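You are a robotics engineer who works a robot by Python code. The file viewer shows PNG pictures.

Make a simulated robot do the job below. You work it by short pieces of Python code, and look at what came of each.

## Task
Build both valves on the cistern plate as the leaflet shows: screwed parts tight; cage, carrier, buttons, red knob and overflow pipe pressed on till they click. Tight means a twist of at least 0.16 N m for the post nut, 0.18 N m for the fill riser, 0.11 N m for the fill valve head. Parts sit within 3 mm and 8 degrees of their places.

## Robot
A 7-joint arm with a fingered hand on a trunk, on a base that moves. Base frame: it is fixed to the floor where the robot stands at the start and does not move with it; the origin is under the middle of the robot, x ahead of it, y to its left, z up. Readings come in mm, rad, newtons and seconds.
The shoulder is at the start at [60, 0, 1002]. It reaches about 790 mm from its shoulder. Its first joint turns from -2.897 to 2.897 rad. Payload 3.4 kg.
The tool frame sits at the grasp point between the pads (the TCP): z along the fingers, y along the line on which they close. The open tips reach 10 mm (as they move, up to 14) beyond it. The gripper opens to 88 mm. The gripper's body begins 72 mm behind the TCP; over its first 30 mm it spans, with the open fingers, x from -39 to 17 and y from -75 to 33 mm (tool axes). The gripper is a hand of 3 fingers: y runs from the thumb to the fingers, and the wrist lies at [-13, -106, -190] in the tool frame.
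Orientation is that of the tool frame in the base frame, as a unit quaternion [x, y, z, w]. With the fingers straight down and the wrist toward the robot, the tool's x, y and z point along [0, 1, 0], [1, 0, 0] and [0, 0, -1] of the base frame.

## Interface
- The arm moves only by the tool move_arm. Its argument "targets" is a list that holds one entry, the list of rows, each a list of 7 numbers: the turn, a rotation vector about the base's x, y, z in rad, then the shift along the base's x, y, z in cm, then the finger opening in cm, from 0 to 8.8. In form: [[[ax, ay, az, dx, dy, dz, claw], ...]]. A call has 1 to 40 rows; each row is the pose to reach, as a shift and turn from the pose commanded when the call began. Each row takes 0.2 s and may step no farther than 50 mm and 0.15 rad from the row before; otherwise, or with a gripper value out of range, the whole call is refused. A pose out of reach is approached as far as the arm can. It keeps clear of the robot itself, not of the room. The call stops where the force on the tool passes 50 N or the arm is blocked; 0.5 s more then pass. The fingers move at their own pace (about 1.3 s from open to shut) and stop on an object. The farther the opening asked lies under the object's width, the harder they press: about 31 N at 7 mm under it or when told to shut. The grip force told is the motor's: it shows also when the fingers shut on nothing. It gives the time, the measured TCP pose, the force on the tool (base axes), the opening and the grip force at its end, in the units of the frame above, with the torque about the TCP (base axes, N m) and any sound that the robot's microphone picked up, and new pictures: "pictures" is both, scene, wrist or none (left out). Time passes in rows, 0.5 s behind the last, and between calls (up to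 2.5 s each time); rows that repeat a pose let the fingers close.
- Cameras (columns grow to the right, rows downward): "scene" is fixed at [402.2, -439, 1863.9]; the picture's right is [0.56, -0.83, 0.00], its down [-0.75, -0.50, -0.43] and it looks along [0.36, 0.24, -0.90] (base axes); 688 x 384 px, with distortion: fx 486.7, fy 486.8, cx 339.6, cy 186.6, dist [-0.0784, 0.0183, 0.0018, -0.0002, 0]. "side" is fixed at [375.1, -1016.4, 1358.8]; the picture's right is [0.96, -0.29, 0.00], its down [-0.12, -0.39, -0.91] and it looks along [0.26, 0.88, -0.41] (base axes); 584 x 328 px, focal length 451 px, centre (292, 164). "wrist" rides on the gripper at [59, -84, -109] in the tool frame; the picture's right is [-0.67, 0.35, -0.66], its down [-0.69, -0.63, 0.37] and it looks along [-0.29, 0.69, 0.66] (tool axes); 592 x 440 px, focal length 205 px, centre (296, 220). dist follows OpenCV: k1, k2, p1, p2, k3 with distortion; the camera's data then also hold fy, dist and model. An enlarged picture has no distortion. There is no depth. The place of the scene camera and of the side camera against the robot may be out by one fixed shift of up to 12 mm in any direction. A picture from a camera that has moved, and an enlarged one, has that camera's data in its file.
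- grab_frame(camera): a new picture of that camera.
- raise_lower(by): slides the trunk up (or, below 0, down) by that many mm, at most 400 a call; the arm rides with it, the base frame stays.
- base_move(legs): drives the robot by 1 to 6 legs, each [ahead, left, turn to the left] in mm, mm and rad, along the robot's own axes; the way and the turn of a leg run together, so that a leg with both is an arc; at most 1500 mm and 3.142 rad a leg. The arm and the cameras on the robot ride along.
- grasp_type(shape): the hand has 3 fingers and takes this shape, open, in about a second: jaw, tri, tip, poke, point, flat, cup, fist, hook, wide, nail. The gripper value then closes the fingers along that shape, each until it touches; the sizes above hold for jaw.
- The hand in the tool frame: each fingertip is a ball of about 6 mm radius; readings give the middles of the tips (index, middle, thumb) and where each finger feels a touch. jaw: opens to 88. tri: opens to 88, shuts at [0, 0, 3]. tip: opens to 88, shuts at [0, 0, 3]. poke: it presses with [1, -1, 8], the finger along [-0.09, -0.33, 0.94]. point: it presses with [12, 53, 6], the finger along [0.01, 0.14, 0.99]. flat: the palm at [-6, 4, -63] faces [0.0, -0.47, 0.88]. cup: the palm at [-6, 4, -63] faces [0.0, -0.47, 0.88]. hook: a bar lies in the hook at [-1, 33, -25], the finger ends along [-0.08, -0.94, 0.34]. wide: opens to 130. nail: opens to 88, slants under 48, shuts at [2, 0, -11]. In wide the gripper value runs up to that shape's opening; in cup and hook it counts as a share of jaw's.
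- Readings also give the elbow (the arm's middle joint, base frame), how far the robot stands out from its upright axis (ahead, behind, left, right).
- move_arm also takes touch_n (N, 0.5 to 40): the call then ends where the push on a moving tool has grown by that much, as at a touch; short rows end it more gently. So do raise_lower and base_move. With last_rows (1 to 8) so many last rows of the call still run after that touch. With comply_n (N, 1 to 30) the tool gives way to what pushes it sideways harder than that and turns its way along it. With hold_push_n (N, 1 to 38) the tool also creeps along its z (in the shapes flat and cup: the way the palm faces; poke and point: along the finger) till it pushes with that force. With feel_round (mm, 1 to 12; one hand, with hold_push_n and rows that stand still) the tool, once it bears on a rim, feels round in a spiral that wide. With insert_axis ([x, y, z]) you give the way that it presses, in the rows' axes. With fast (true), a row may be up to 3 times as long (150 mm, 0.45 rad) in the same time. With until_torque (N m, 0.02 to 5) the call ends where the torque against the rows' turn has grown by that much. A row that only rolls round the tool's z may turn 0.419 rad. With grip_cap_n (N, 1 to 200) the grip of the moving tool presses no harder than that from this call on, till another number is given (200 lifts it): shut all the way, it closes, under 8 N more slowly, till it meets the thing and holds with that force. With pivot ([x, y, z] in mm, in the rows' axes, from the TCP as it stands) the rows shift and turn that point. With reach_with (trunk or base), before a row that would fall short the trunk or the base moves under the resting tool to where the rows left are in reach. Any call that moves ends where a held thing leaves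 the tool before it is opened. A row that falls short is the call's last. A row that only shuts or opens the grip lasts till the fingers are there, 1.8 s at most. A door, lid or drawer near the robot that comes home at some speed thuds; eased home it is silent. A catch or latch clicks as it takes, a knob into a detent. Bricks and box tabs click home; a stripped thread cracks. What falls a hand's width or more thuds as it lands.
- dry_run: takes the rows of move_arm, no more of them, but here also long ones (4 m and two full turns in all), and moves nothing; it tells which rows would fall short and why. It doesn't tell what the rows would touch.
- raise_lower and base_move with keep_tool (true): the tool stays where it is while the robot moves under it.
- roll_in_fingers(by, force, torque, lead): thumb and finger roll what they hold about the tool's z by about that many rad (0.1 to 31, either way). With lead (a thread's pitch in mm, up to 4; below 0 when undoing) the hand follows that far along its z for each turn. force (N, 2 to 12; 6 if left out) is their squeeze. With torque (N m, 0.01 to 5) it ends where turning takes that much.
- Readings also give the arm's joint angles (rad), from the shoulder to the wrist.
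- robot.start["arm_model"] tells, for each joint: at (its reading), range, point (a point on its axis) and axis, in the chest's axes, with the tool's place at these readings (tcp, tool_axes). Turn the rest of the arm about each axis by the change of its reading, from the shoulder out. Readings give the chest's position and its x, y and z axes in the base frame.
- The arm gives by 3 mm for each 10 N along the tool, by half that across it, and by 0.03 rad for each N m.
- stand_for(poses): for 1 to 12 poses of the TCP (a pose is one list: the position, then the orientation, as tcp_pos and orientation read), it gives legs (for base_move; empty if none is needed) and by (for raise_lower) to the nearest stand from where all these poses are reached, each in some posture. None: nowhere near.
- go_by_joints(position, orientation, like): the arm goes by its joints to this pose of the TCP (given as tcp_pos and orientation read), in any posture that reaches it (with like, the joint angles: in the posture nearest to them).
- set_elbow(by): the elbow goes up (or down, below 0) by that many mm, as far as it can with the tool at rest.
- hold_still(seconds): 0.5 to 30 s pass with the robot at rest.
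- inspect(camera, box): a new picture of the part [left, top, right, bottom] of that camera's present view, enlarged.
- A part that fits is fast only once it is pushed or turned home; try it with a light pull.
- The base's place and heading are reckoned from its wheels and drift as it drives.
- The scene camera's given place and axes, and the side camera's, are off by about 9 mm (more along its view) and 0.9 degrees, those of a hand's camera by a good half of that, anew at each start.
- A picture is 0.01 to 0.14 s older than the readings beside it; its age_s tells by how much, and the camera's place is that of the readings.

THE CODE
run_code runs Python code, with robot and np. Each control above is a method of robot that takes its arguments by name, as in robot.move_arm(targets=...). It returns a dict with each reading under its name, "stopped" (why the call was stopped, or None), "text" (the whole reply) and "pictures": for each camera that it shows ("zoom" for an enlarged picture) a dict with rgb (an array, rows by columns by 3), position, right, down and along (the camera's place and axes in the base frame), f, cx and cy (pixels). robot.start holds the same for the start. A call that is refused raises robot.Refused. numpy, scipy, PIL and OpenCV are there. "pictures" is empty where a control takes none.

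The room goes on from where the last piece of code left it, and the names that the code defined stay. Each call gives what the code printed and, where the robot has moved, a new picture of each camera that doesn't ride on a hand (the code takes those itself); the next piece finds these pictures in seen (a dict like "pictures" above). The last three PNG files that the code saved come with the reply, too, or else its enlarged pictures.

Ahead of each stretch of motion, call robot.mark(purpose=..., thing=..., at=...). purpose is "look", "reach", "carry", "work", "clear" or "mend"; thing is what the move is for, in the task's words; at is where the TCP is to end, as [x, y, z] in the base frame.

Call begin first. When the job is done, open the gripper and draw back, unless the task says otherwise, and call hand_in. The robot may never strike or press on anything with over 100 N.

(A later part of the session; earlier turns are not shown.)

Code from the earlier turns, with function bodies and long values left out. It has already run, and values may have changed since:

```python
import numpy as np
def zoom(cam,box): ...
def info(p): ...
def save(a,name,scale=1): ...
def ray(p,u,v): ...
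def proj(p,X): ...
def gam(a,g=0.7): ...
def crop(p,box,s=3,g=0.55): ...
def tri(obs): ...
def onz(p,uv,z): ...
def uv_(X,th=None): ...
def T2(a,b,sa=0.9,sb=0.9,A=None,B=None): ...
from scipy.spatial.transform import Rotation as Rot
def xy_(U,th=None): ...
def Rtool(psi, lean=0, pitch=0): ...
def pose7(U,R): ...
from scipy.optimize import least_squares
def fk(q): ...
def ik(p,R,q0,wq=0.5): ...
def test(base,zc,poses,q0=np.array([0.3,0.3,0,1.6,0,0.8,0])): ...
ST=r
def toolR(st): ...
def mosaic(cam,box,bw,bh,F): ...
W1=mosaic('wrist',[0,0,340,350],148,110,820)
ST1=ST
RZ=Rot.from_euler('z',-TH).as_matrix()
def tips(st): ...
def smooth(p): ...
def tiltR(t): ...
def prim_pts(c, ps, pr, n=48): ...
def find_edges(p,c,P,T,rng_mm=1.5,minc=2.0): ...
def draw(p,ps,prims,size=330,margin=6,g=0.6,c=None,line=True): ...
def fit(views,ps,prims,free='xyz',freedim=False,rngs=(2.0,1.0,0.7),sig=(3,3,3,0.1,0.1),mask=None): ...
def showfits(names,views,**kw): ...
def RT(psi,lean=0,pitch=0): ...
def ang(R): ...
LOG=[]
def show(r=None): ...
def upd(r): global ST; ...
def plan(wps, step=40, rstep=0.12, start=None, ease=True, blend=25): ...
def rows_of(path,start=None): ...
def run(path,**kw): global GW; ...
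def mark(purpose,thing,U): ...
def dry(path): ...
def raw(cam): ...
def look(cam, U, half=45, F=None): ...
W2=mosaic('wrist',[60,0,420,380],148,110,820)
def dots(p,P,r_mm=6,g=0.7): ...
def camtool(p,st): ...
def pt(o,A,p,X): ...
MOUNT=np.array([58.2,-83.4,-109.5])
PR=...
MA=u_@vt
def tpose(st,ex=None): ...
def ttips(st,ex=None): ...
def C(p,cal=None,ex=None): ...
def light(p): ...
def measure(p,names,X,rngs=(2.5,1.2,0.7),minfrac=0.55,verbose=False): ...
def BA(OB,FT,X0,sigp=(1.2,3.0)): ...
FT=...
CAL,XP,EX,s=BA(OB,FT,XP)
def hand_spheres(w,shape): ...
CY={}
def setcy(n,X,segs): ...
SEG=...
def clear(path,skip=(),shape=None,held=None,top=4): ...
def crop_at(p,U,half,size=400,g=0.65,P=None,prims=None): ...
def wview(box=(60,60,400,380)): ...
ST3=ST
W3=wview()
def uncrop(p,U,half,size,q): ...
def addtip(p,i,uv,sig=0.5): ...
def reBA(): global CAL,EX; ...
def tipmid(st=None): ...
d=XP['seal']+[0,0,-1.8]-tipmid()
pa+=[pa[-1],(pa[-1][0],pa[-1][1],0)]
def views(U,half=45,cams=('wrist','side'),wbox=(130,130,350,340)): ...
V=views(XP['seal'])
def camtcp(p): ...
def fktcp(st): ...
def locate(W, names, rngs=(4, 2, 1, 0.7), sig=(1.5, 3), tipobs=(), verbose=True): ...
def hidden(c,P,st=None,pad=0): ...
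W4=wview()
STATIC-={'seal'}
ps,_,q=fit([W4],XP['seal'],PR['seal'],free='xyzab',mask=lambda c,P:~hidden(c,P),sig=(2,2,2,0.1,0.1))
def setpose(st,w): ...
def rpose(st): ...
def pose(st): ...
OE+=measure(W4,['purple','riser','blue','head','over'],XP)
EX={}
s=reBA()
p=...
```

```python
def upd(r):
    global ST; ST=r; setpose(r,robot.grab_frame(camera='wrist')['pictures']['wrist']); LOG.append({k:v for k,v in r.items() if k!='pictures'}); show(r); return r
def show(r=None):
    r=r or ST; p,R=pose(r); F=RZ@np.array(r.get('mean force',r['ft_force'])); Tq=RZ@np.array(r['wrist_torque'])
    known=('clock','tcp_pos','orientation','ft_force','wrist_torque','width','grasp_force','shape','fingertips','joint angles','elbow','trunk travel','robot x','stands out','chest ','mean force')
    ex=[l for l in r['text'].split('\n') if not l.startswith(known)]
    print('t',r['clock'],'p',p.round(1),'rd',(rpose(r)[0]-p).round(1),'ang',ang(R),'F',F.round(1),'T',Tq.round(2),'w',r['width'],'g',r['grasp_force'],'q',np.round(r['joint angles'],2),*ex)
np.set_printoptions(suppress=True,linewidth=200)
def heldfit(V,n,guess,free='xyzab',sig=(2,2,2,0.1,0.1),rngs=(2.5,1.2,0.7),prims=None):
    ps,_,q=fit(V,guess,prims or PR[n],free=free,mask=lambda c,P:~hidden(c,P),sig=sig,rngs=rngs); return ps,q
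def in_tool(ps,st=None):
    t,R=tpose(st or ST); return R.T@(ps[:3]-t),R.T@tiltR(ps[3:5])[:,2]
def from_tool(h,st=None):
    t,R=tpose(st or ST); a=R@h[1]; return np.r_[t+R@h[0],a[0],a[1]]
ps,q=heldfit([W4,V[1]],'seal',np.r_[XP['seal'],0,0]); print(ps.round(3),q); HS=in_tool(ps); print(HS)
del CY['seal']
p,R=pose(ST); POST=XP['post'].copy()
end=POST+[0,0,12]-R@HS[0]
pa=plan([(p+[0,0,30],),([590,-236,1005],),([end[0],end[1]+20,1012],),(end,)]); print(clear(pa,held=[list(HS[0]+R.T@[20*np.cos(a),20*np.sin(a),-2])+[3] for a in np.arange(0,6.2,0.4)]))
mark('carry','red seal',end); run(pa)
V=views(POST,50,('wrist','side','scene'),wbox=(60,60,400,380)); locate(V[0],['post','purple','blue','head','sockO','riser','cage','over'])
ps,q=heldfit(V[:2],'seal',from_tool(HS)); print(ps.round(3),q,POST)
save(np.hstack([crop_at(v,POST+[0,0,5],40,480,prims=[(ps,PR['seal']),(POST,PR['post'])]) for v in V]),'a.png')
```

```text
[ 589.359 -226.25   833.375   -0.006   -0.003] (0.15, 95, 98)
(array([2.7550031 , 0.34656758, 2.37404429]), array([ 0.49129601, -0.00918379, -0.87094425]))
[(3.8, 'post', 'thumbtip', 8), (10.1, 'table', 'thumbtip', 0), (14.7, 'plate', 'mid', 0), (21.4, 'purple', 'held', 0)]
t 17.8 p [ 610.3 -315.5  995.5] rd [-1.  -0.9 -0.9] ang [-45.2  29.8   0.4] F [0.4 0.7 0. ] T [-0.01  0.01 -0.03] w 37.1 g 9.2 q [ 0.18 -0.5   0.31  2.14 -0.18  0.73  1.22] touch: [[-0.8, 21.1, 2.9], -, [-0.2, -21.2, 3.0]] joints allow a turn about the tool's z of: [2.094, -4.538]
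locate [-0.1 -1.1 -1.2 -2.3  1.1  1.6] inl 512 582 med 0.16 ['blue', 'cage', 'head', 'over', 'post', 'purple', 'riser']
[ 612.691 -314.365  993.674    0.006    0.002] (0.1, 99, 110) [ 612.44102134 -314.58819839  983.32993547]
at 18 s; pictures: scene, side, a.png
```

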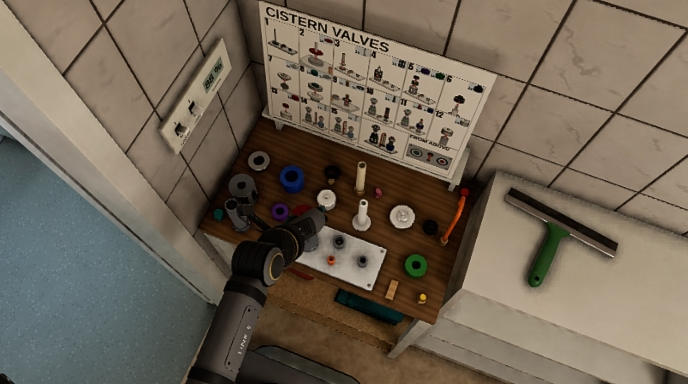

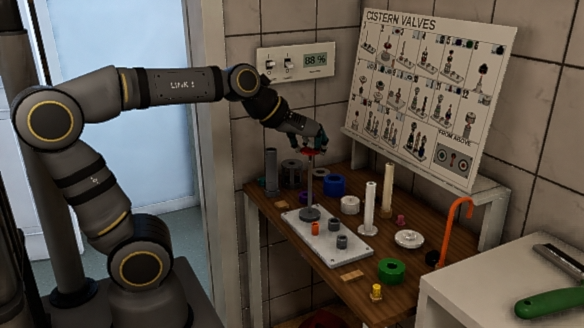

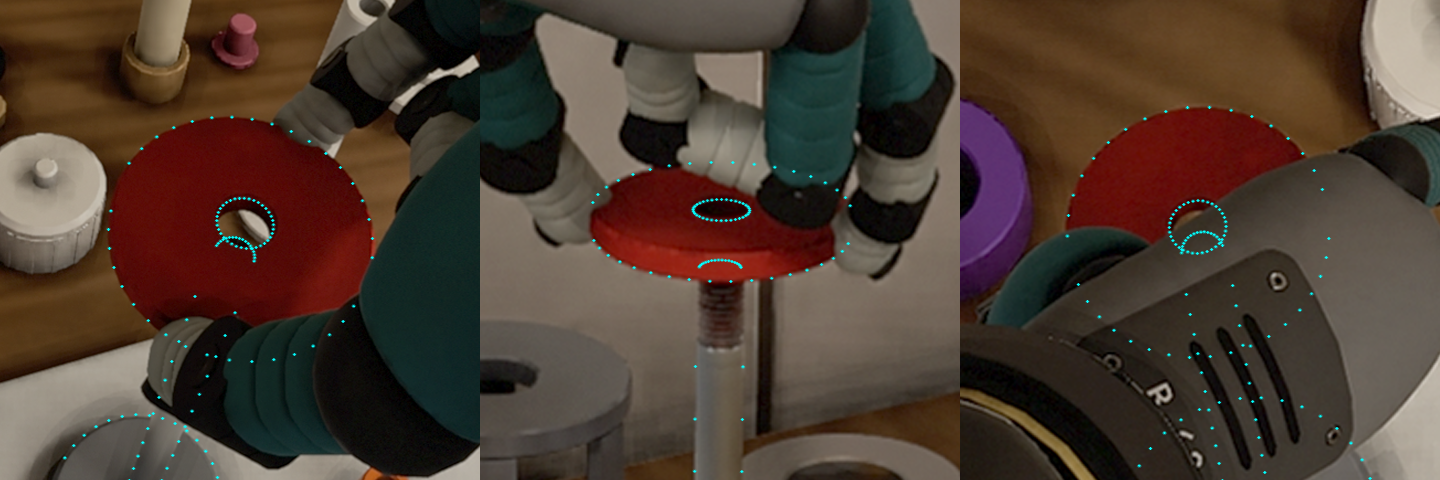

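```python
p,R=pose(ST); d=np.r_[POST[:2]-ps[:2],0]
fin=p+d+[0,0,(POST[2]-138.2+4+4.5)-ps[2]]
dry(plan([(fin,)]))
pa=plan([(p+d+[0,0,-2],),(p+d+[0,0,-20],)],step=5,ease=False,blend=0)
mark('carry','red seal',fin); run(pa,touch_n=3.5)
V=views(POST,40,('side',)); save(crop_at(V[0],POST,40,480),'a.png')
```

```text
dry: every row is in reach
fingertips at the last pose, as now bent (base frame): [[683.0, -201.0, 853.0], [643.0, -213.0, 895.0], [641.0, -174.0, 854.0]]
t 19.3 p [ 610.  -314.7  975.2] rd [-1.7 -1.8 -0.2] ang [-45.5  29.8   0.4] F [-0.3  0.1 -0.1] T [-0.01  0.    0.02] w 37.1 g 9.2 q [ 0.19 -0.5   0.33  2.2  -0.18  0.67  1.25] touch: [[0.5, 21.4, 3.0], -, [1.0, -20.9, 3.2]] joints allow a turn about the tool's z of: [2.094, -4.538]
at 19 s; pictures: scene, side, a.png
```

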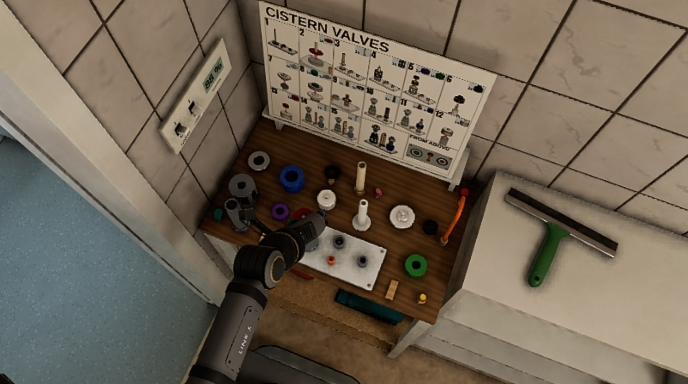

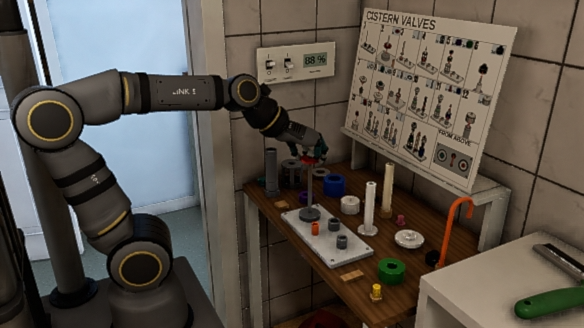

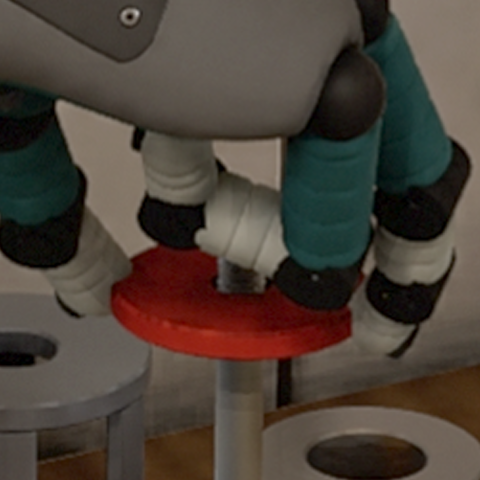

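```python
p,R=pose(ST); fin2=np.r_[p[:2],fin[2]]
run(plan([(fin2,)],step=20))
p,R=pose(ST)
if abs(ST['ft_force'][2])<4:
    TUBE=XP['tube']; pre=TUBE+[0,0,14]-R@[0,0,3]
    a=[(p,R,54)]
    GW=54.
    b=plan([(p+[-3,-3,22],),(p+[-28,-30,70],),([610,-392,965],),([665,-412,972],None,40),(pre,None,34)],start=(p,R),blend=20)
    print(clear(b,top=5)); GW=0
```

```text
t 21.3 p [ 610.8 -317.7  855.9] rd [ 0.3  0.2 -0.8] ang [-45.3  29.8   0.3] F [ 0.2 -0.5 -0.2] T [0.04 0.   0.  ] w 36.5 g 9.1 q [ 0.44 -0.4   0.62  2.49 -0.35  0.26  1.52] touch: [[-0.6, 21.5, 3.1], -, [0.1, -20.6, 2.5]] joints allow a turn about the tool's z of: [2.269, -0.175]
[(9.0, 'post', 'thumbtip', 0), (13.1, 'tube', 'thumbtip', 8), (19.6, 'plate', 'indextip', 0), (21.5, 'sockO', 'indextip', 0), (23.5, 'sockR', 'mid', 0)]
at 21 s; pictures: scene, side
```

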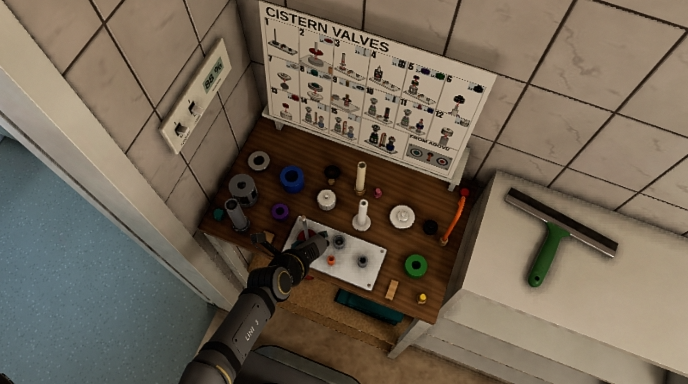

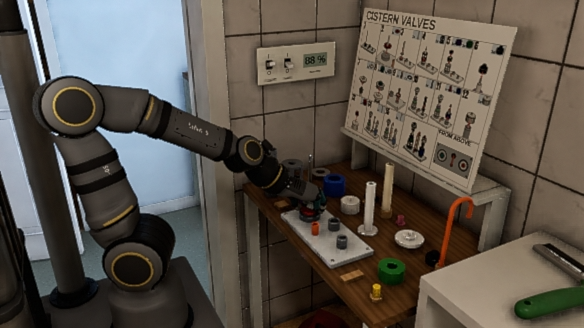

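```python
GW=54.
b=plan([(p+[-3,-1,22],),(p+[-38,-34,70],),([605,-398,965],),([665,-412,972],None,40),(pre,None,34)],start=(p,R),blend=20)
print(clear(b,top=3))
mark('clear','red seal',p); run([(p,R,54)])
mark('reach','white tube',pre); run(b)
V=views(TUBE,50,('wrist','side'),wbox=(60,60,400,380)); locate(V[0],['tube','post','purple','blue','head','sockO','pink','over','chrome'])
Dp=look('side',[612,-315,850],40); Sp=look('scene',[612,-315,850],40)
save(np.hstack([crop_at(v,TUBE,40,390,P=ttips(ST),prims=[(TUBE,PR['tube'])]) for v in V]+[crop_at(v,[612,-315,850],40,390) for v in (Dp,Sp)]),'a.png')
print(tipmid().round(1),TUBE.round(1),ST['fingertips'])
```

```text
[(9.4, 'post', 'thumbtip', 0), (13.1, 'tube', 'thumbtip', 8), (19.8, 'plate', 'indextip', 0)]
t 22.7 p [ 610.7 -317.8  856.1] rd [ 0.4  0.2 -0.7] ang [-45.4  29.8   0.3] F [-0.1  0.1 -0.4] T [0.03 0.03 0.02] w 52.8 g 0.1 q [ 0.44 -0.4   0.62  2.49 -0.35  0.26  1.52] joints allow a turn about the tool's z of: [2.269, -0.175]
t 25.0 p [ 702.6 -408.5  950.1] rd [ 0.6 -2.  -1. ] ang [-45.5  29.8   0.5] F [ 0.3 -0.8  0.1] T [ 0.02 -0.01 -0.03] w 33.3 g 0.0 q [ 0.1  -0.11 -0.01  1.97 -0.16  0.48  0.98] joints allow a turn about the tool's z of: [2.094, -0.175]
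locate [ 0.  -0.8 -1.4 -2.1 -0.5  1.7] inl 374 445 med 0.14 ['blue', 'head', 'over', 'pink', 'tube']
[ 703.3 -407.2  946. ] [ 702.9 -408.1  934.5] [[0.5, 22.2, 4.5], [-7.0, -3.1, -40.2], [0.4, -24.3, 2.0]]
at 25 s; pictures: scene, side, a.png
```

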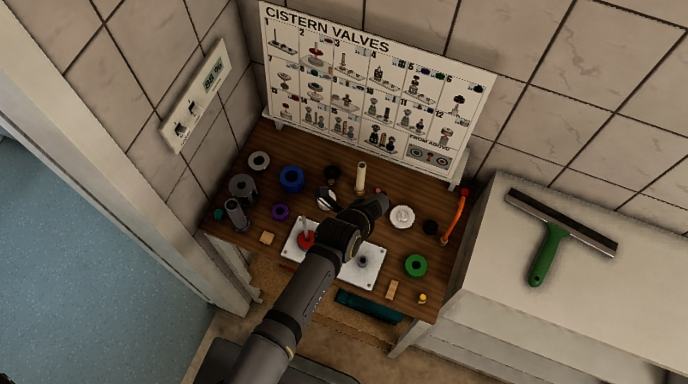

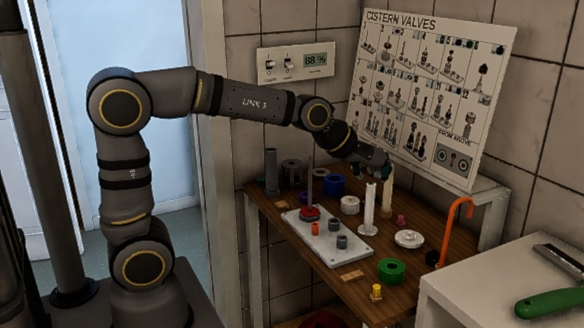

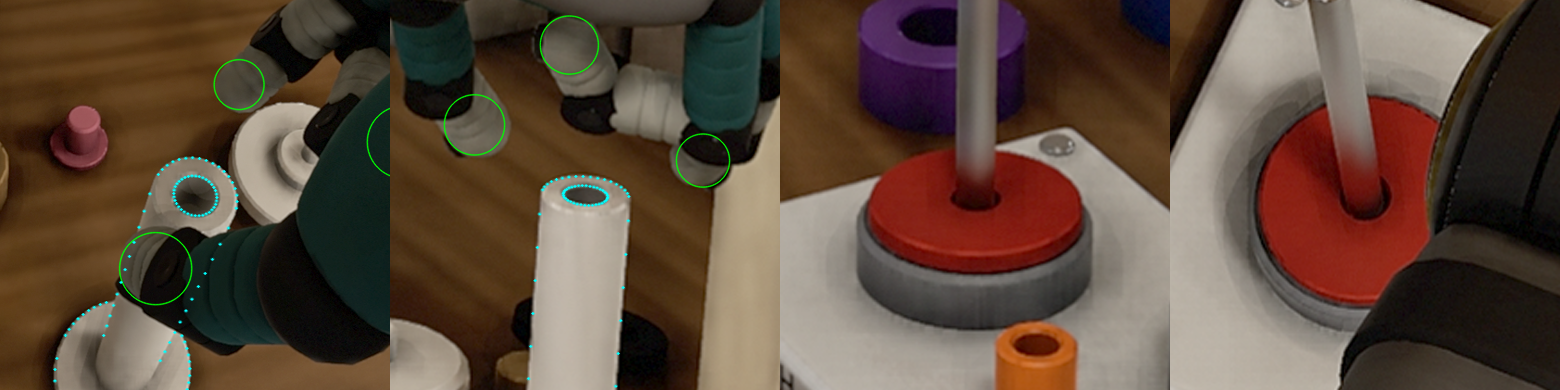

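```python
def grasp(target,wopen,cap,step=14,R=None):
    d=np.array(target)-tipmid(); p,R0_=pose(ST); print('shift',d.round(1))
    pa=plan([(p+d,R,wopen)],step=step); pa+=[pa[-1],(pa[-1][0],pa[-1][1],0)]
    return run(pa,grip_cap_n=cap)
CY['seal']=[(POST[0],POST[1],22,845,849)]
grasp(TUBE+[0,0,-9],30,12); print(ST['fingertips'])
V=views(TUBE+[0,0,-50],75,('wrist','side'),wbox=(60,60,400,380)); locate(V[0],['post','purple','blue','head','sockO','pink','over','chrome'])
ps,q=heldfit(V,'tube',np.r_[TUBE,0,0]); print(ps.round(3),q); HS=in_tool(ps); print(HS)
save(np.hstack([crop_at(v,TUBE+[0,0,-50],75,480,prims=[(ps,PR['tube'])]) for v in V]),'a.png')
```

```text
shift [ -0.4  -0.9 -20.6]
t 27.5 p [ 701.9 -408.4  929.7] rd [-1.1 -0.1 -0.2] ang [-45.4  29.9   0.4] F [ 0.2  0.  -0.1] T [ 0.    0.02 -0.02] w 14.9 g 6.9 q [ 0.1  -0.1  -0.    2.03 -0.19  0.42  1.01] touch: [[2.4, 7.3, 3.1], -, [2.0, -10.7, 3.1]] joints allow a turn about the tool's z of: [2.443, 0.0]
[[1.4, 9.5, 3.1], [-6.9, -2.6, -42.4], [-0.2, -14.2, 2.6]]
locate [-1.4 -0.6 -0.6 -4.8  0.9 -0.8] inl 275 317 med 0.13 ['blue', 'head', 'over', 'pink', 'sockO']
[ 702.161 -404.789  934.805   -0.014    0.005] (0.11, 192, 227)
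(array([ 6.42327179, -1.84969278, -2.90411346]), array([ 0.48979584, -0.01704718, -0.87167048]))
at 27 s; pictures: scene, side, a.png
```

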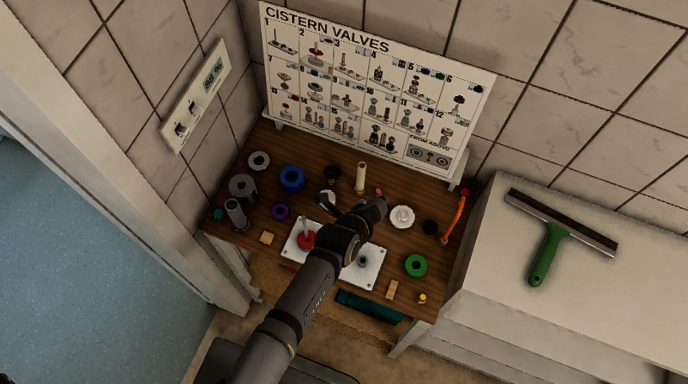

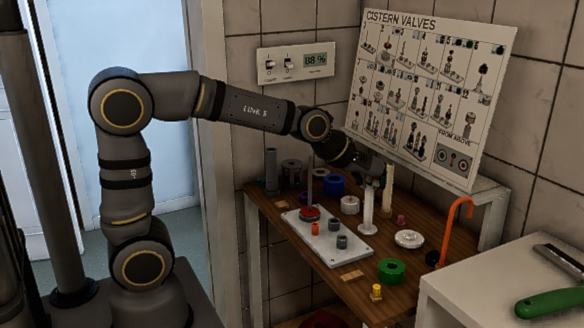

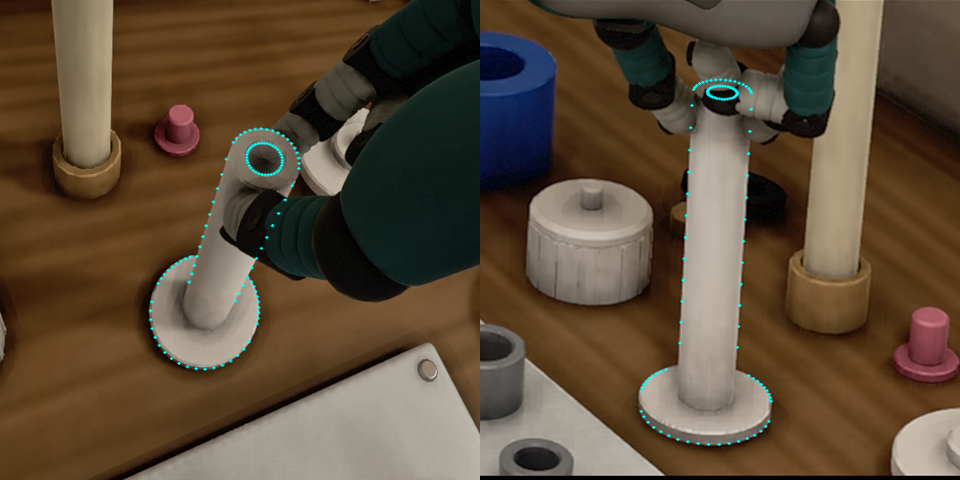

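```python
def axis_pt(ps,dz): return ps[:3]+tiltR(ps[3:5])@[0,0,dz]
def held_sph(h,segs):
    out=[]; a=h[1]; e1=np.cross(a,[0,1,0]); e1/=np.linalg.norm(e1); e2=np.cross(a,e1)
    for r,z0,z1 in segs:
        for z in np.linspace(z0+1,z1-1,max(2,int((z1-z0)/8))):
            for t in np.arange(0,6.28,0.52): out.append(list(h[0]+a*z+(r-1)*(np.cos(t)*e1+np.sin(t)*e2))+[1])
    return out
del CY['tube']
p,R=pose(ST); end=p+(POST+[0,0,10]-axis_pt(ps,-114))
pa=plan([(p+[-3,0,50],),([655,-368,end[2]+12],),(end+[0,0,8],),(end,)]); print(clear(pa[1:],held=held_sph(HS,SEG['tube']),skip=('table',)))
mark('carry','white tube',end); run(pa)
V=views(POST+[0,0,60],75,('wrist','side','scene'),wbox=(130,100,400,380)); locate(V[0],['post','purple','blue','head','sockO','riser','cage','over','chrome'])
ps,q=heldfit(V[:2],'tube',from_tool(HS),rngs=(5,2.5,1.2,0.7)); print(ps.round(3),q,axis_pt(ps,-114).round(1),POST)
save(np.hstack([crop_at(v,POST+[0,0,60],80,520,prims=[(ps,PR['tube']),(POST,PR['post'])]) for v in V]),'a.png')
```

```text
[(11.0, 'post', 'held', 7), (23.4, 'plate', 'held', 0), (38.6, 'sockO', 'held', 0), (42.8, 'over', 'held', 0)]
t 29.8 p [ 609.6 -318.  1104.2] rd [-0.7 -0.5 -2.3] ang [-45.4  29.9   0.3] F [ 0.7 -0.  -0.7] T [-0.04  0.04  0.04] w 13.4 g 5.6 q [-0.   -0.4   0.17  1.73 -0.25  1.07  1.2 ] touch: [[2.5, 7.3, 3.6], -, [1.5, -9.9, 3.1]] joints allow a turn about the tool's z of: [1.222, -3.316]
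locate [ 0.1 -0.  -1.5 -3.9  0.8 -0.9] inl 524 644 med 0.18 ['blue', 'cage', 'chrome', 'head', 'over', 'post', 'purple', 'sockO']
[ 612.583 -313.977 1108.013    0.021   -0.007] (0.11, 202, 228) [ 610.1 -313.1  994. ] [ 612.44102134 -314.58819839  983.32993547]
at 30 s; pictures: scene, side, a.png
```

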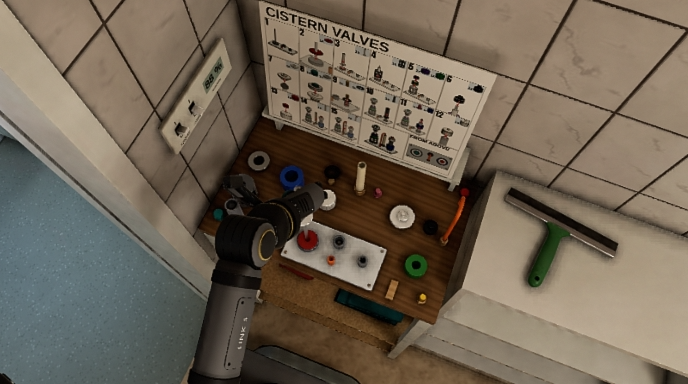

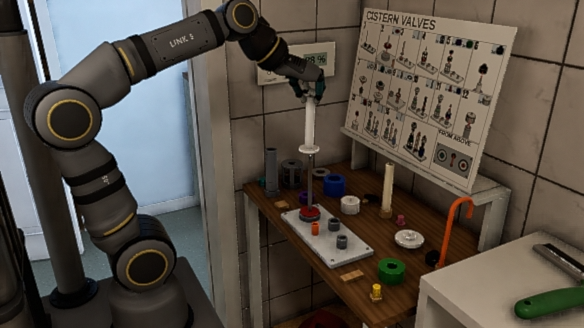

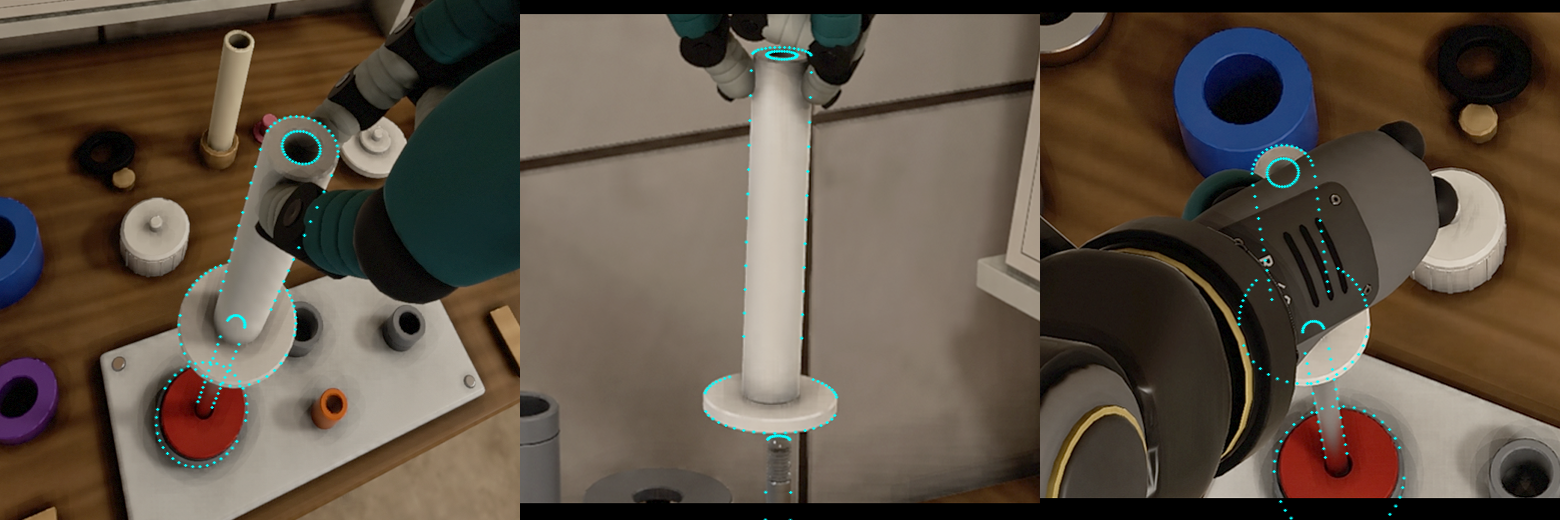

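```python
def aligned(ps,dz,target,tilt=True):
    # commanded pose that puts the held part's axis point dz at target, upright
    t,Rt_=tpose(ST); p,R=pose(ST); Q=tiltR(ps[3:5]).T if tilt else np.eye(3); a=axis_pt(ps,dz)
    return p+(np.array(target)+Q@(t-a)-t),Q@R
ps,q=heldfit(V,'tube',ps); print(ps.round(3),q,axis_pt(ps,-114).round(1)); HS=in_tool(ps)
e,Re=aligned(ps,-114,POST+[0,0,3])
run(plan([(e,Re)],step=4,ease=False))
def check(n,dz,target,U=None,half=50,cams=('wrist','side','scene'),stat=None,wbox=(130,100,400,380),free='xyzab',rngs=(3,1.5,0.7),extra=[],usev=None,size=480):
    global V,ps,HS
    U=np.array(target if U is None else U,float); V=views(U,half,cams,wbox=wbox)
    if cams[0]=='wrist': locate(V[0],stat or [k for k in STATIC if k!=n])
    ps,q=heldfit(V if usev is None else [V[i] for i in usev],n,from_tool(HS),rngs=rngs,free=free); HS=in_tool(ps)
    print('held',ps.round(3),q,'target-point',(np.array(target)-axis_pt(ps,dz)).round(2))
    save(np.hstack([crop_at(v,U,half,size,prims=[(ps,PR[n])]+[(XP[k],PR[k]) for k in extra]) for v in V]),'a.png')
STATIC-={'tube'}
check('tube',-114,POST,U=POST+[0,0,50],half=75,extra=['post'])
```

```text
[ 612.562 -313.992 1107.998    0.021   -0.007] (0.13, 231, 279) [ 610.1 -313.2  994. ]
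t 30.7 p [ 610.2 -320.5 1094.6] rd [ 0.3  0.7 -1. ] ang [-44.8  30.4  -1. ] F [-0.9  0.2 -0.6] T [-0.04  0.02  0.01] w 13.4 g 5.8 q [ 0.   -0.43  0.17  1.78 -0.26  1.02  1.2 ] touch: [[2.1, 6.2, 4.5], -, [2.1, -10.3, 3.4]] joints allow a turn about the tool's z of: [1.396, -3.316]
locate [ 0.8  0.2  0.1 -4.7  2.2  0.4] inl 777 1000 med 0.19 ['blue', 'cage', 'carrier', 'head', 'nut', 'over', 'pink', 'post', 'purple', 'sockO', 'sockR', 'stub']
held [ 613.711 -315.98  1100.181    0.014    0.008] (0.14, 218, 284) target-point [ 0.29  2.28 -2.86]
at 31 s; pictures: scene, side, a.png
```

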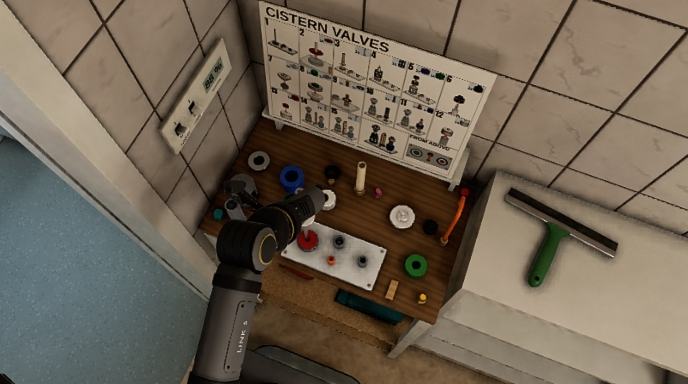

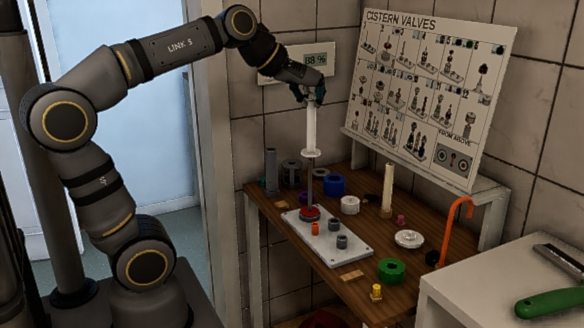

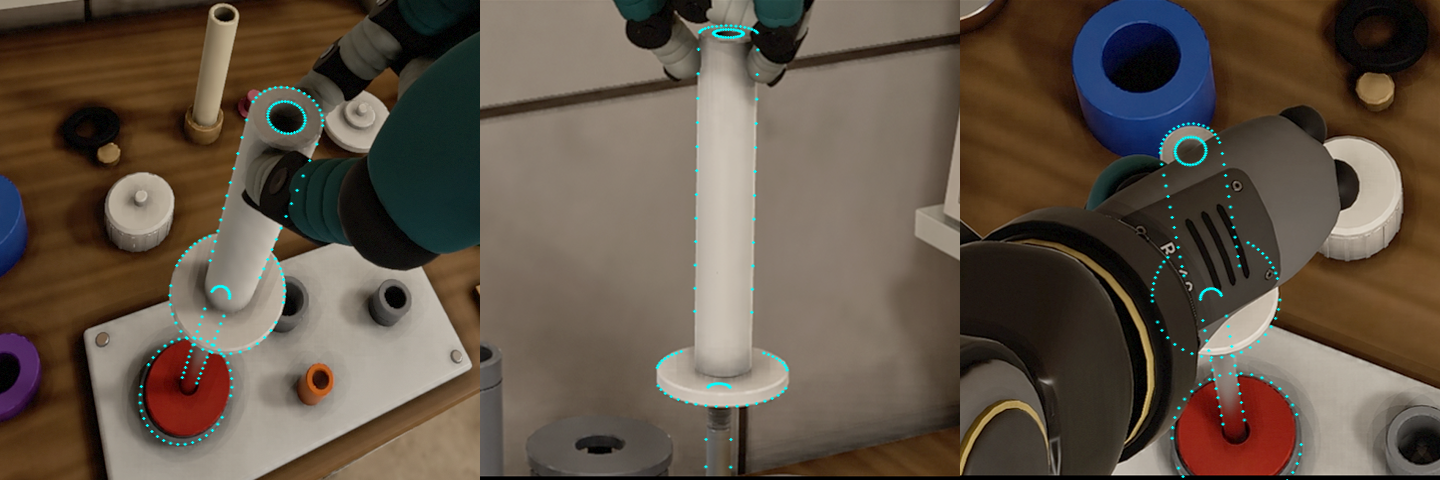

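```python
def nudge(d,**kw):
    p,R=pose(ST); t0=tpose(ST)[0]; r=run([(p+np.array(d,float),R,GW)],**kw); print('asked',np.round(d,2),'got',(pose(ST)[0]-p).round(2)); return r
d=POST-axis_pt(ps,-114); d[2]=-1.2
nudge(d)
check('tube',-114,POST,U=POST+[0,0,50],half=75,extra=['post'])
for l in LOG[-4:]: print(l['clock'],l['joint angles'],l['chest position'],(fktcp(l)-l['P']).round(1))
```

```text
t 31.3 p [ 610.6 -318.  1094.7] rd [-0.7  1.4  0.4] ang [-44.6  30.3  -1.1] F [0.  1.  0.3] T [-0.03 -0.04  0.  ] w 13.4 g 5.9 q [ 0.   -0.43  0.18  1.78 -0.26  1.02  1.21] touch: [[2.7, 7.0, 4.2], -, [3.0, -10.4, 3.2]] joints allow a turn about the tool's z of: [1.396, -3.316]
asked [ 0.29  2.28 -1.2 ] got [0.35 2.51 0.11]
locate [-0.2  0.2 -0.1 -4.   0.7 -0.9] inl 811 978 med 0.18 ['blue', 'cage', 'carrier', 'chrome', 'head', 'over', 'pink', 'post', 'purple', 'sockO', 'sockR', 'stub']
held [ 613.224 -313.799 1099.429    0.      -0.008] (0.12, 253, 280) target-point [-0.76 -1.65 -2.1 ]
27.5 [0.105, -0.103, -0.003, 2.03, -0.187, 0.421, 1.007] [255.4, -333.5, 902.1] [0.2 0.1 0.2]
29.8 [-0.003, -0.403, 0.166, 1.728, -0.248, 1.068, 1.196] [255.2, -333.4, 901.3] [ 0.8  0.2 -1.4]
30.7 [0.002, -0.428, 0.168, 1.784, -0.26, 1.016, 1.204] [255.2, -333.4, 901.3] [0.9 0.6 0.5]
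31.3 [0.002, -0.426, 0.176, 1.782, -0.264, 1.019, 1.211] [255.2, -333.4, 901.3] [0.4 0.6 0.2]
at 31 s; pictures: scene, side, a.png
```

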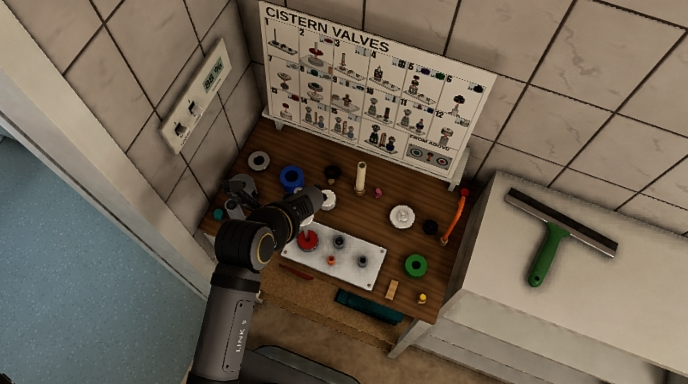

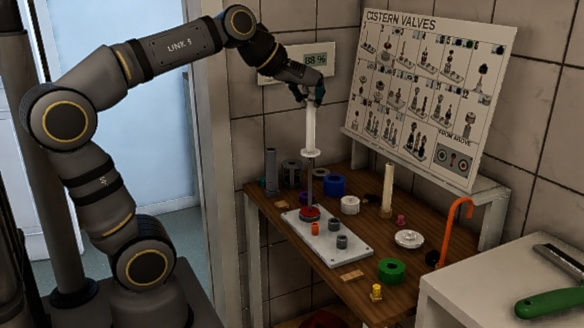

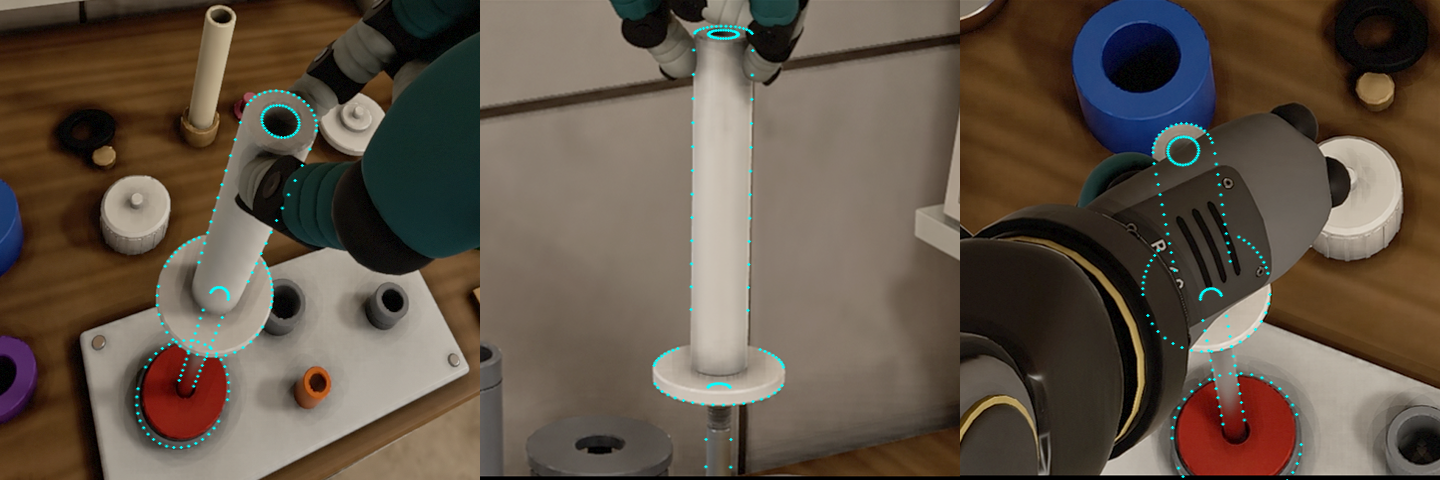

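```python
for i in range(2):
    upd(robot.hold_still(seconds=0.7))
    check('tube',-114,POST,U=POST+[0,0,50],half=75,extra=['post'],size=300)
```

```text
t 32.0 p [ 610.6 -318.1 1094.8] rd [-0.7  1.4  0.3] ang [-44.7  30.3  -1.1] F [ 0.2  0.1 -0.2] T [ 0.    0.01 -0.01] w 13.4 g 5.7 q [ 0.   -0.43  0.18  1.78 -0.26  1.02  1.21] touch: [[2.5, 7.2, 3.8], -, [2.5, -10.1, 3.1]]
locate [-0.3  0.4 -0.1 -4.4  0.7 -1. ] inl 820 997 med 0.18 ['blue', 'cage', 'carrier', 'chrome', 'head', 'over', 'pink', 'post', 'purple', 'sockO', 'sockR', 'stub']
held [ 613.185 -313.715 1099.746    0.003   -0.   ] (0.12, 243, 282) target-point [-0.42 -0.88 -2.42]
t 32.7 p [ 610.6 -318.1 1094.8] rd [-0.7  1.4  0.3] ang [-44.7  30.3  -1.1] F [-0.2  0.4 -0.2] T [ 0.03 -0.02  0.01] w 13.4 g 5.1 q [ 0.   -0.43  0.18  1.78 -0.26  1.02  1.21] touch: [[2.5, 6.8, 4.7], -, [2.0, -9.6, 3.4]]
locate [-0.2  0.4 -0.2 -4.3  0.7 -1.1] inl 817 990 med 0.17 ['blue', 'cage', 'carrier', 'chrome', 'head', 'over', 'pink', 'post', 'purple', 'sockO', 'sockR', 'stub']
held [ 613.186 -313.69  1099.78     0.005    0.003] (0.13, 248, 284) target-point [-0.23 -0.57 -2.45]
at 33 s; pictures: scene, side, a.png
```

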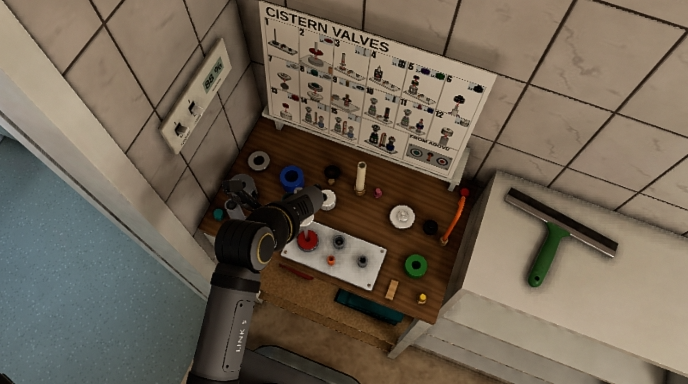

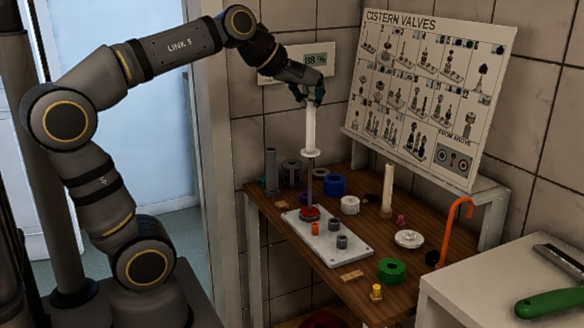

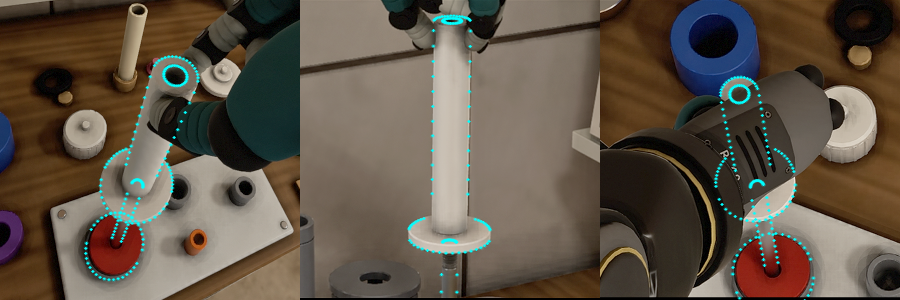

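```python
p,R=pose(ST); d=np.array([-0.3,-0.6,0]); z0=p[2]
pa=[(p+d+[0,0,-z],R,GW) for z in (1,2.5,4,6,9,13,17,21)]
mark('carry','white tube',p+[0,0,-136]); run(pa,touch_n=2.5)
check('tube',-114,POST,U=POST+[0,0,40],half=75,extra=['post'],size=360)
```

```text
t 34.7 p [ 610.9 -316.5 1074.5] rd [-1.  -0.9 -1.7] ang [-44.6  30.2  -1.2] F [-0.3  0.4 -0.6] T [-0.01 -0.03 -0.01] w 13.1 g 5.4 q [ 0.01 -0.45  0.18  1.87 -0.27  0.96  1.23] touch: [[2.8, 6.9, 3.4], -, [1.7, -10.4, 3.4]] joints allow a turn about the tool's z of: [1.571, -3.491]
locate [-0.4 -0.8 -1.1 -1.2  1.8 -1.2] inl 801 1012 med 0.19 ['blue', 'cage', 'carrier', 'head', 'over', 'pink', 'post', 'purple', 'sockO', 'sockR', 'stub']
held [ 613.241 -312.762 1078.955    0.01     0.013] (0.1, 262, 283) target-point [ 0.31 -0.34 18.36]
at 35 s; pictures: scene, side, a.png
```

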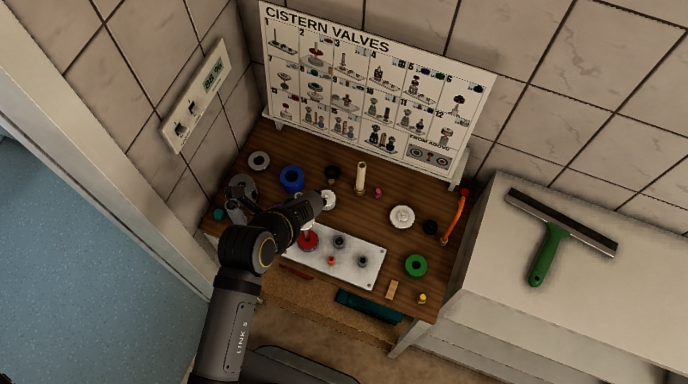

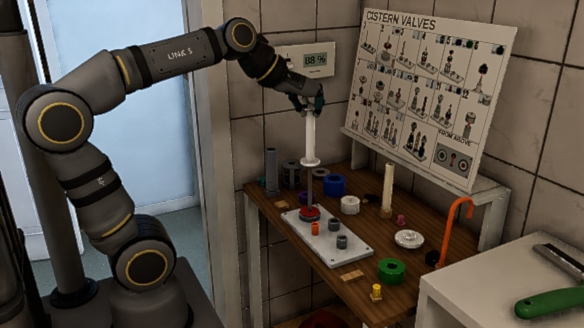

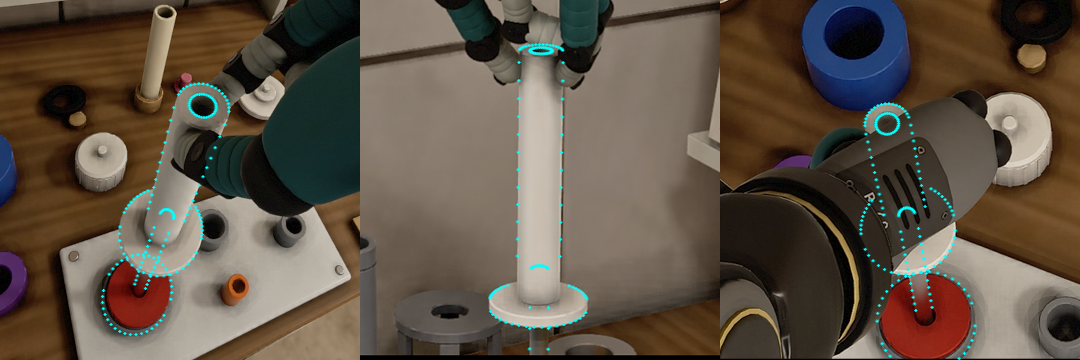

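```python
p,R=pose(ST); d=np.r_[POST[:2]-ps[:2],963.6-ps[2]]
run(plan([(p+d*[1,1,0.3],),(p+d,)],step=22))
V=views([612,-315,905],75,('side',)); save(crop_at(V[0],[612,-315,905],80,480,prims=[(np.r_[POST[:2],963.1],PR['tube'])]),'a.png')
XP['tube']=np.r_[POST[:2],963.1]; setcy('tube',XP['tube'],SEG['tube'])
for n in SEG:
    if n not in('seal','tube'): setcy(n,XP[n],SEG[n])
CAGE=XP['cage']; Rc_=RT(35,30); g=CAGE+[0,0,-2.7]-Rc_@[0,0,3]
print(clear([(g,Rc_,70)],top=6))
BASE=np.array([185.8,-382.1]); test(BASE,901,[([612,-315,888],Rtool(a,30)) for a in (-30,0,15,30)]+[(list(g.round()),Rtool(35,30))],q0=np.array(ST['joint angles']))
```

```text
t 36.6 p [ 609.9 -320.5  958. ] rd [-0.6 -0.6 -0.4] ang [-44.7  30.4  -1.1] F [-0.8 -0.1  1.5] T [ 0.03 -0.02 -0.04] w 13.1 g 5.4 q [ 0.07 -0.49  0.25  2.27 -0.33  0.61  1.37] touch: [[2.7, 5.4, 4.6], -, [1.8, -10.4, 3.2]] joints allow a turn about the tool's z of: [2.269, -4.712]
[(5.4, 'cage', 'thumbtip', 0), (12.8, 'post', 'wrist', 0), (13.7, 'riser', 'thumbtip', 0), (28.2, 'tube', 'wrist', 0), (37.8, 'wallL2', 'indextip', 0), (47.8, 'wallL', 'indextip', 0)]
[612, -315, 888] [-0.19 -0.4  -0.05  2.44 -0.24  0.31  1.03] 0.0 [ 177. -398. 1154.]
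[612, -315, 888] [-1.22 -0.68 -1.09  2.3  -0.4   0.47  0.47] 0.0 [ 223. -534. 1114.]
[612, -315, 888] [ 0.1  -0.1  -0.11  2.17  0.95  0.87 -0.86] 0.0 [ 253. -387. 1164.]
[612, -315, 888] [ 0.33  0.04  0.1   2.01  0.92  1.08 -1.03] 0.0 [ 290. -394. 1160.]
[np.float64(665.0), np.float64(-135.0), np.float64(881.0)] [ 0.73  0.69  1.32  1.71 -0.11  0.63 -0.05] 0.0 [ 397. -472. 1097.]
at 37 s; pictures: scene, side, a.png
```

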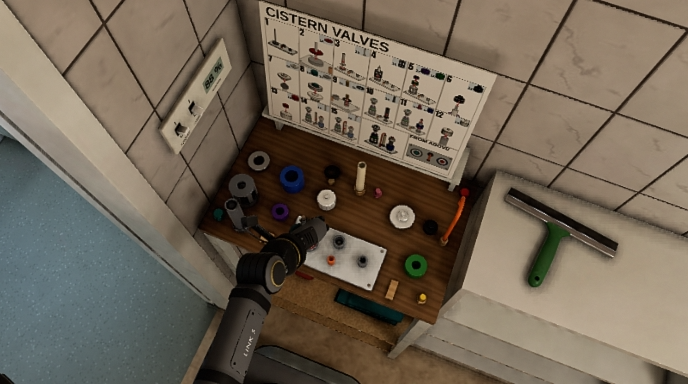

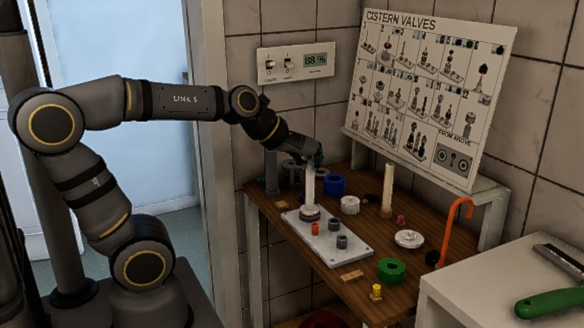

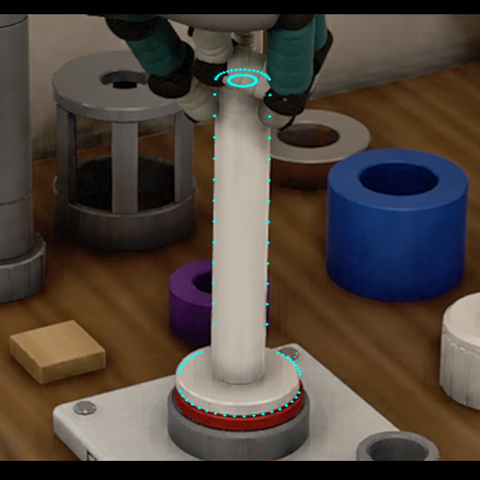

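```python
for ln in (24,30):
    for a in (10,18,26,35):
        Rc_=RT(a,ln); g=CAGE+[0,0,-2.7]-Rc_@[0,0,3]
        print(ln,a,[(x[0],x[1],x[2]) for x in clear([(g,Rc_,70)],top=3,skip=('cage',))])
    Rc_=RT(0,ln); print('place',[(x[0],x[1],x[2]) for x in clear([(np.r_[POST[:2],890]-Rc_@[0,0,3],Rc_,54)],top=3)])
```

```text
24 10 [(3.9, 'riser', 'thumb'), (45.2, 'chrome', 'indextip'), (47.8, 'post', 'wrist')]
24 18 [(7.5, 'riser', 'thumb'), (35.8, 'post', 'wrist'), (46.0, 'chrome', 'indextip')]
24 26 [(10.9, 'riser', 'thumbtip'), (28.0, 'post', 'wrist'), (42.5, 'tube', 'wrist')]
24 35 [(13.7, 'riser', 'thumbtip'), (25.5, 'post', 'wrist'), (36.7, 'wallL2', 'indextip')]
place [(7.5, 'tube', 'mid'), (12.5, 'post', 'mid'), (35.3, 'seal', 'thumbtip')]
30 10 [(4.9, 'riser', 'thumb'), (28.6, 'post', 'wrist'), (40.2, 'tube', 'wrist')]
30 18 [(8.8, 'riser', 'thumbtip'), (16.6, 'post', 'wrist'), (31.0, 'tube', 'wrist')]
30 26 [(10.7, 'post', 'wrist'), (11.1, 'riser', 'thumbtip'), (26.7, 'tube', 'wrist')]
30 35 [(12.8, 'post', 'wrist'), (13.7, 'riser', 'thumbtip'), (28.2, 'tube', 'wrist')]
place [(9.6, 'tube', 'mid'), (14.6, 'post', 'mid'), (35.4, 'seal', 'thumbtip')]
at 37 s; pictures: none, as the robot has not moved
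```

```python
p,R=pose(ST); Rc_=RT(30,24); pre=CAGE+[0,0,14]-Rc_@[0,0,3]
GW=32.
b=plan([(p+[0,0,48],),([640,-215,1010],RT(0,26),60),(pre+[0,0,70],Rc_,72),(pre,)],start=(p,R),blend=20)
print(clear(b,top=4),len(b)); dry(b)
mark('clear','white tube',p); run([(p,R,32)])
mark('reach','cage',pre); run(b)
V=views(CAGE,55,('wrist','side','scene'),wbox=(60,60,400,380)); locate(V[0],['cage','riser','teal','chrome','blue','purple'])
save(np.hstack([crop_at(v,CAGE,60,480,P=ttips(ST),prims=[(CAGE,PR['cage'])]) for v in V]),'a.png')
print(ttips(ST).round(1),CAGE.round(1),ST['fingertips'],RZ@ST['elbow'])
```

```text
[(4.4, 'tube', 'thumbtip', 0), (9.4, 'post', 'thumbtip', 0), (10.7, 'riser', 'thumbtip', 13), (12.1, 'cage', 'thumbtip', 15)] 16
dry: every row is in reach
fingertips at the last pose, as now bent (base frame): [[683.0, 11.0, 895.0], [693.0, -18.0, 939.0], [666.0, -6.0, 896.0]]
t 38.0 p [ 610.  -320.4  957.4] rd [-0.9  0.3 -0.3] ang [-44.7  30.4  -1. ] F [-0.1  0.1  0.3] T [-0.   -0.02  0.  ] w 31.4 g 0.0 q [ 0.07 -0.49  0.25  2.27 -0.33  0.6   1.38] joints allow a turn about the tool's z of: [2.269, -4.712]
t 42.0 p [ 665.5 -132.5  900.4] rd [-1.3 -0.1 -1.8] ang [30.3 24.1 -0.3] F [-0.2 -0.2  0.2] T [0.03 0.01 0.04] w 70.8 g 0.1 q [-0.44  0.22 -0.17  1.73  0.81  0.75 -0.58] joints allow a turn about the tool's z of: [2.094, -1.745]
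locate [-0.2 -1.4 -1.6  2.8 -2.1 -1. ] inl 249 271 med 0.14 ['blue', 'cage', 'chrome', 'purple', 'riser', 'teal']
[[ 700.  -112.6  895.5]
 [ 673.2 -155.2  932.3]
 [ 628.  -155.1  897.3]] [ 664.5 -133.4  881.5] [[-0.6, 40.6, 3.7], [-6.8, -3.6, -39.7], [-0.2, -42.9, 1.3]] [ 327.99969079 -341.60957663 1150.6       ]
at 42 s; pictures: scene, side, a.png
```

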